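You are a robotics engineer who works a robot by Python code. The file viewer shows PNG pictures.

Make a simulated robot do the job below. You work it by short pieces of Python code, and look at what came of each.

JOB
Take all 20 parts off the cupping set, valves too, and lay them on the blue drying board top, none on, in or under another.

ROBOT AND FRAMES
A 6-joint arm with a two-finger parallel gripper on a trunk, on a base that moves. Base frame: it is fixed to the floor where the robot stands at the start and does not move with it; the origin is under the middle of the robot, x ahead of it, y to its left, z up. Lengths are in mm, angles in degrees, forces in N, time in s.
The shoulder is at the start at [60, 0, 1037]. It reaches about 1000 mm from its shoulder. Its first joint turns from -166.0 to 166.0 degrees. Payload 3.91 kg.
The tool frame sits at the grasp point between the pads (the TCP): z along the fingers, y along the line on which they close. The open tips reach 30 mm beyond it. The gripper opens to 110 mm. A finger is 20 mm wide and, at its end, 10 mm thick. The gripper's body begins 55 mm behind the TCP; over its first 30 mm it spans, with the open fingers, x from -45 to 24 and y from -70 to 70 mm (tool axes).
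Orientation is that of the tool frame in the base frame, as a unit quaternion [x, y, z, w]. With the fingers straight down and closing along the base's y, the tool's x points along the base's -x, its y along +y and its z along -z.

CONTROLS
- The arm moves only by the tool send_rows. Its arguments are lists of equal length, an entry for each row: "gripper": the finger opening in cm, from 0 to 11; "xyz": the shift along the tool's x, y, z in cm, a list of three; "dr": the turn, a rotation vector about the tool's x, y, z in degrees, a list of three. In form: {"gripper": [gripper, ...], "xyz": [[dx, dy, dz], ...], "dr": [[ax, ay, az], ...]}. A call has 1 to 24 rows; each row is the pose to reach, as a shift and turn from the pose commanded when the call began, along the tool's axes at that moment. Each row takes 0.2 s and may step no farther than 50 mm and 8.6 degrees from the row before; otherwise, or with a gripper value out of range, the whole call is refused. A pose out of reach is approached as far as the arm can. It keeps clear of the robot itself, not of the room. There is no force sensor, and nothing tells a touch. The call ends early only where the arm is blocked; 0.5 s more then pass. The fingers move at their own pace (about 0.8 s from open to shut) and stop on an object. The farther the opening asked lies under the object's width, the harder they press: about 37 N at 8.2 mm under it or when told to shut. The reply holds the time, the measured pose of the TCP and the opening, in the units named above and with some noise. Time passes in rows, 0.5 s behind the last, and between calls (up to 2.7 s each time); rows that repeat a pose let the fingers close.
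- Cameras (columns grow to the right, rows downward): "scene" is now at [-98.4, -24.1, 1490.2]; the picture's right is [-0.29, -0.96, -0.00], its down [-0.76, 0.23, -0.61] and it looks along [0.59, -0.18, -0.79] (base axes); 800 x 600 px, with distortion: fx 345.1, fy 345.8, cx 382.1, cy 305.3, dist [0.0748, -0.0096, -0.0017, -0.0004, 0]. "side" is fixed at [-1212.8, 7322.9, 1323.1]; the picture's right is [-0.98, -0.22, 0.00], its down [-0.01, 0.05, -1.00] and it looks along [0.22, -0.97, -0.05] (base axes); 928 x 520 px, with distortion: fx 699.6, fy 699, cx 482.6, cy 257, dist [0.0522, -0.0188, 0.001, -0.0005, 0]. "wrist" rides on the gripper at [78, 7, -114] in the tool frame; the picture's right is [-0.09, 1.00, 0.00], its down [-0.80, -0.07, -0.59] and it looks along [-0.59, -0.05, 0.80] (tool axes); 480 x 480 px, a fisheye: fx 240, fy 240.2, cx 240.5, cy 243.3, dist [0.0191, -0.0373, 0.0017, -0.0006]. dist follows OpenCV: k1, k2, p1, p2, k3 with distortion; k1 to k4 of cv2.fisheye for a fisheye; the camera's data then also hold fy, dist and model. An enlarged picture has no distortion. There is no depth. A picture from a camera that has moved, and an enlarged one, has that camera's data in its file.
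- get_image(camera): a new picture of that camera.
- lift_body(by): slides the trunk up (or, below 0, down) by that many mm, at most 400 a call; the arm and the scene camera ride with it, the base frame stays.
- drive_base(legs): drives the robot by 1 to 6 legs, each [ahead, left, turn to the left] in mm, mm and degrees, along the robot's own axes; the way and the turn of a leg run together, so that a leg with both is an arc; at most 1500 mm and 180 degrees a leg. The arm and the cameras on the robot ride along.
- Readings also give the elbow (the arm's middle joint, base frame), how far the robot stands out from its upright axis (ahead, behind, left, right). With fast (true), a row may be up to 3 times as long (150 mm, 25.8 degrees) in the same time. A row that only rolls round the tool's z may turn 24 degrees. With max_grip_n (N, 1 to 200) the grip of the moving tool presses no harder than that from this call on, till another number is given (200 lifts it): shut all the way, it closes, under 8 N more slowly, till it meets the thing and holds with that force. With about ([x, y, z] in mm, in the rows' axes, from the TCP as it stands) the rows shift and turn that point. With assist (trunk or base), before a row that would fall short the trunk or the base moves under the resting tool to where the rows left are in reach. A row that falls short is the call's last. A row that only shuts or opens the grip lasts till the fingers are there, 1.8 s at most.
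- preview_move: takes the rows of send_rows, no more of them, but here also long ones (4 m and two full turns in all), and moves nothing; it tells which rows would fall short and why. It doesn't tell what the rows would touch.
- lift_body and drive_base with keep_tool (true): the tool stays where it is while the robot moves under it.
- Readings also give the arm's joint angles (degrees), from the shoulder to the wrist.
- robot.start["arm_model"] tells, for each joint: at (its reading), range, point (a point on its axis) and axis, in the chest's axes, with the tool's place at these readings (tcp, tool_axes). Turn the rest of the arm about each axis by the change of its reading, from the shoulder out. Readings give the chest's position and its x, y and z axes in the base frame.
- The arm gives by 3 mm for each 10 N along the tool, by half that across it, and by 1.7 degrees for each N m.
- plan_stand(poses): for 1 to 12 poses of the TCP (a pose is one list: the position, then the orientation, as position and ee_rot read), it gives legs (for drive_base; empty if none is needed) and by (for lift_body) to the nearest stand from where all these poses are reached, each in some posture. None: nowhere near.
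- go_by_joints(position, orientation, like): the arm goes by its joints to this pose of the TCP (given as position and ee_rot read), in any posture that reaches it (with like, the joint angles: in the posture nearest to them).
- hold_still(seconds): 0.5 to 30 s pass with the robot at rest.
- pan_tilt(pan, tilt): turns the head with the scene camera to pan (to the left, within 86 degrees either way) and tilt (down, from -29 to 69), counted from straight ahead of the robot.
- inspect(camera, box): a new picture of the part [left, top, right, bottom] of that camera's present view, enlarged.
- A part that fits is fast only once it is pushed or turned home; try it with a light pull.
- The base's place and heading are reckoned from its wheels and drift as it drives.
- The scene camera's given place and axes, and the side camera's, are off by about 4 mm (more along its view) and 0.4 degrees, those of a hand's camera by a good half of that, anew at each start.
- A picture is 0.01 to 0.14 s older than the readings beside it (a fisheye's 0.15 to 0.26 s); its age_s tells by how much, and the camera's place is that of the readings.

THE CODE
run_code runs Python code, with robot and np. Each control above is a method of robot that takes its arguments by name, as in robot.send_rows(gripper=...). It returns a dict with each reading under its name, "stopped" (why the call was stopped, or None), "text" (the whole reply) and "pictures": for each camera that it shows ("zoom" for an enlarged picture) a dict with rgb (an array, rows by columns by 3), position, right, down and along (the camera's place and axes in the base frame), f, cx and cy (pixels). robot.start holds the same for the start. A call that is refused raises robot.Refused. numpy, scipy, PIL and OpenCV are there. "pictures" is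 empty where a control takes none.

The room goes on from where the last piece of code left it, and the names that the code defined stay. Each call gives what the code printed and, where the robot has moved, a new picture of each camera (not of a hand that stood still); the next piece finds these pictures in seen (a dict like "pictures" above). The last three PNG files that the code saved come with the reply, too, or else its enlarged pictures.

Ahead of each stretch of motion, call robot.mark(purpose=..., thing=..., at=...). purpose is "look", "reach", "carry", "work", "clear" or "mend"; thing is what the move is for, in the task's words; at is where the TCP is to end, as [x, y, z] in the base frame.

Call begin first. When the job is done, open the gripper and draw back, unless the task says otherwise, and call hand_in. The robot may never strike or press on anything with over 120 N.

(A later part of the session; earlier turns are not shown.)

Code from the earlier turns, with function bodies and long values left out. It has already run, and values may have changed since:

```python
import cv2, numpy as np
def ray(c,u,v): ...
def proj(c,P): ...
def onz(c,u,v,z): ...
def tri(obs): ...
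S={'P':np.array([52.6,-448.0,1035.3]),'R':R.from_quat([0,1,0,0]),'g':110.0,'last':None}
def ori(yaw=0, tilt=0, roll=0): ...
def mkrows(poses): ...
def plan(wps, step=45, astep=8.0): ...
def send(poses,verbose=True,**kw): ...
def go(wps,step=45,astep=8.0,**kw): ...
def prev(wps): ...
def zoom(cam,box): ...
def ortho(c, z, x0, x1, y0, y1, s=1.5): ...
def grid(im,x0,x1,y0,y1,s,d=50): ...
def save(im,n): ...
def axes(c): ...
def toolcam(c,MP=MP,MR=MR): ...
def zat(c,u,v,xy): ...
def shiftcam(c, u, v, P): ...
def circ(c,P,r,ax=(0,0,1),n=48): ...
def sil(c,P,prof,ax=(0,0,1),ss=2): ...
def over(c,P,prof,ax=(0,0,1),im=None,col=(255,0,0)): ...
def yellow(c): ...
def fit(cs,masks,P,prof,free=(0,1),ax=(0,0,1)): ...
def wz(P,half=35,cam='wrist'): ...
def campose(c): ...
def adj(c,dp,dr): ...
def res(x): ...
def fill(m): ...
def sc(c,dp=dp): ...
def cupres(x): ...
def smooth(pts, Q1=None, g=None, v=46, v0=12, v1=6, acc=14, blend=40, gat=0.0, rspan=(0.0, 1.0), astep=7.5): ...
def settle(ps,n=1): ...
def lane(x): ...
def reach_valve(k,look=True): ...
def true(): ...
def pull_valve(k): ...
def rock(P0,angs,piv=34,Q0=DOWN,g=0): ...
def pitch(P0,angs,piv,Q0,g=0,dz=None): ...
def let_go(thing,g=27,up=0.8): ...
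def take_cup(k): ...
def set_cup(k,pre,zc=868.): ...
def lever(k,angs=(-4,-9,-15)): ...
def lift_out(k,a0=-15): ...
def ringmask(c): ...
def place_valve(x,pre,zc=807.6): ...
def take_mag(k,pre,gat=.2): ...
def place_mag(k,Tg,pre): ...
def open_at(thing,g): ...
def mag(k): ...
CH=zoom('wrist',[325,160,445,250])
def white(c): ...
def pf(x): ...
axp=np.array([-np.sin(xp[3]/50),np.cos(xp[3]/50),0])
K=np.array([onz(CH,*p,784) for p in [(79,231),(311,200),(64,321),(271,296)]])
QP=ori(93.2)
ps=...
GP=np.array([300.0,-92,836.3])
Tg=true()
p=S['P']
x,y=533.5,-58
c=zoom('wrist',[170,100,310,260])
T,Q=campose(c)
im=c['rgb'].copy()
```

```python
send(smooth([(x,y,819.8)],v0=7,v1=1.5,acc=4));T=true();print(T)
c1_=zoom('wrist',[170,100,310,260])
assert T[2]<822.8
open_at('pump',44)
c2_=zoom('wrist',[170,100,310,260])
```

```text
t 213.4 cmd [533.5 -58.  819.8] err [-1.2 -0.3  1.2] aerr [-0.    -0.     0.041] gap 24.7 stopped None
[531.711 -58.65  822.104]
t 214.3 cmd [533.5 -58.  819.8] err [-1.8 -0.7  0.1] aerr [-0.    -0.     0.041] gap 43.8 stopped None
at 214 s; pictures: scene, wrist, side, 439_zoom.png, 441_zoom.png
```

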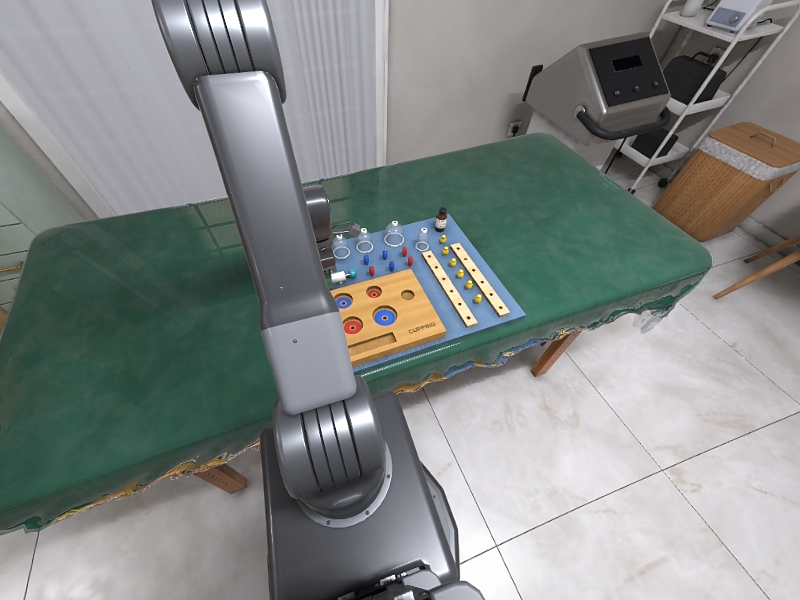

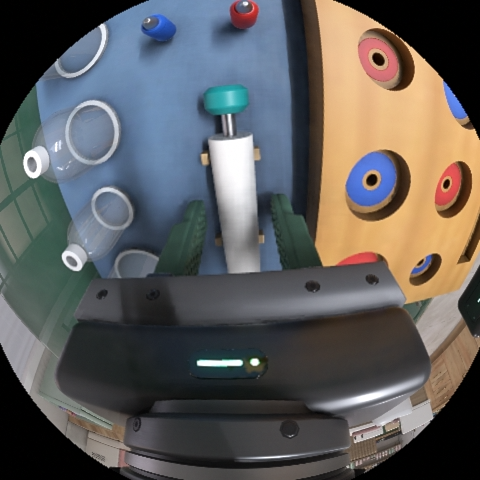

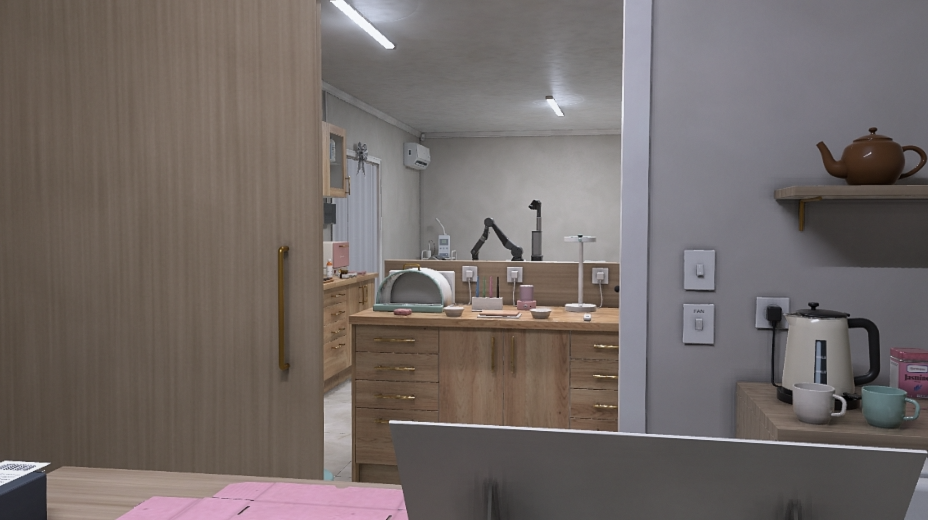

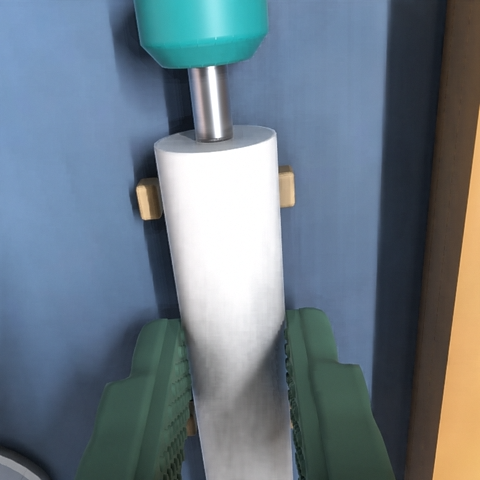

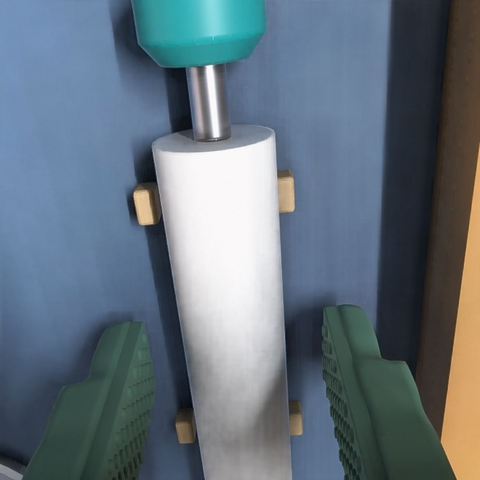

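```python
robot.mark(purpose='clear',thing='pump, last part',at=[480.,10.,1040.])
p=S['P']
send(settle(smooth([(p[0],p[1],905),(480,10,1040)],g=110,gat=.3,v0=10,v1=8,acc=12,blend=35),2))
F0=robot.get_image(camera='wrist')['pictures']['wrist']
FS1=zoom('scene',[315,200,500,330])
FW=zoom('wrist',[110,30,350,250])
```

```text
t 216.4 cmd [ 480.   10. 1040.] err [-0.9 -0.3 -1.3] aerr [ 0.005 -0.162 -0.038] gap 110.2 stopped None
at 216 s; pictures: scene, wrist, side, 445_zoom.png, 446_zoom.png
```

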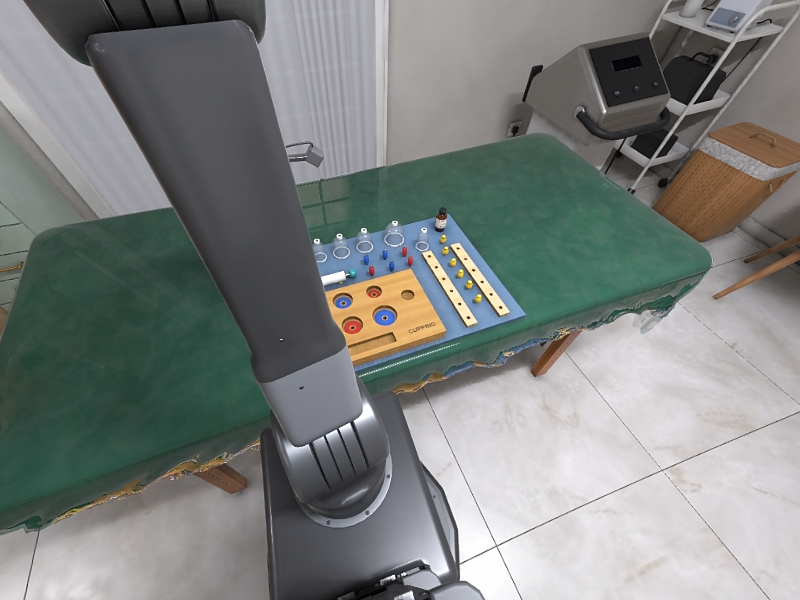

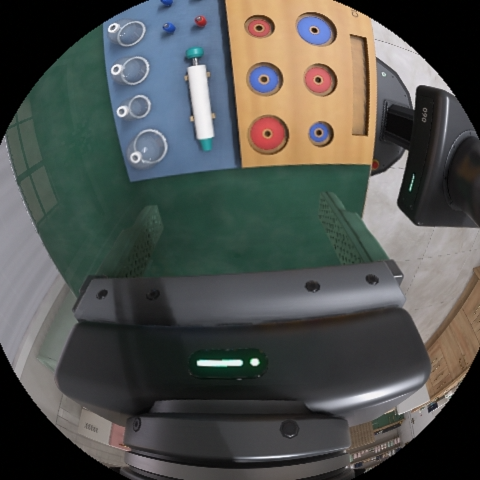

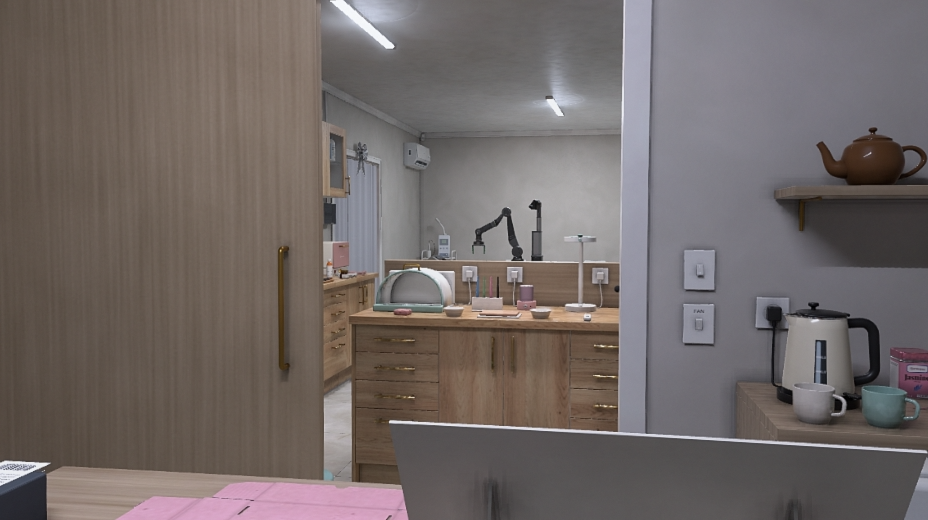

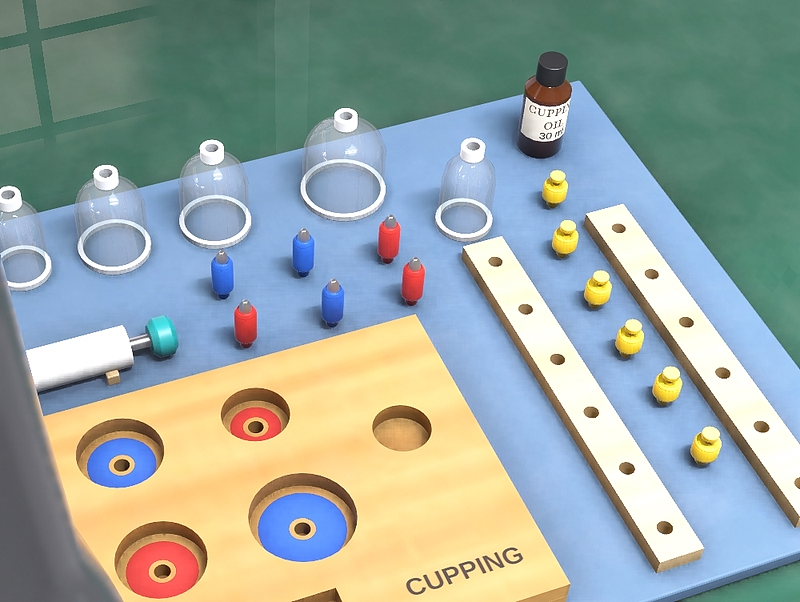

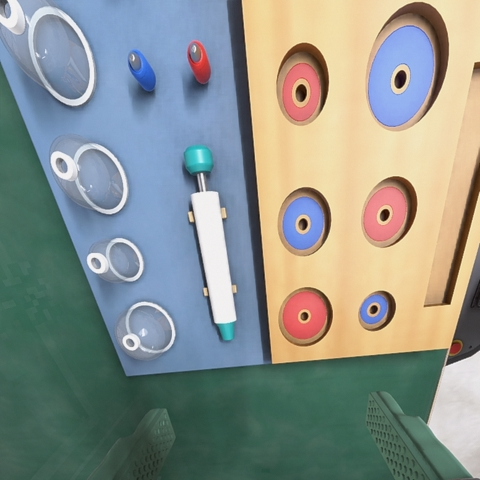

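Request:
hand_in()

```text
Handed in.
```

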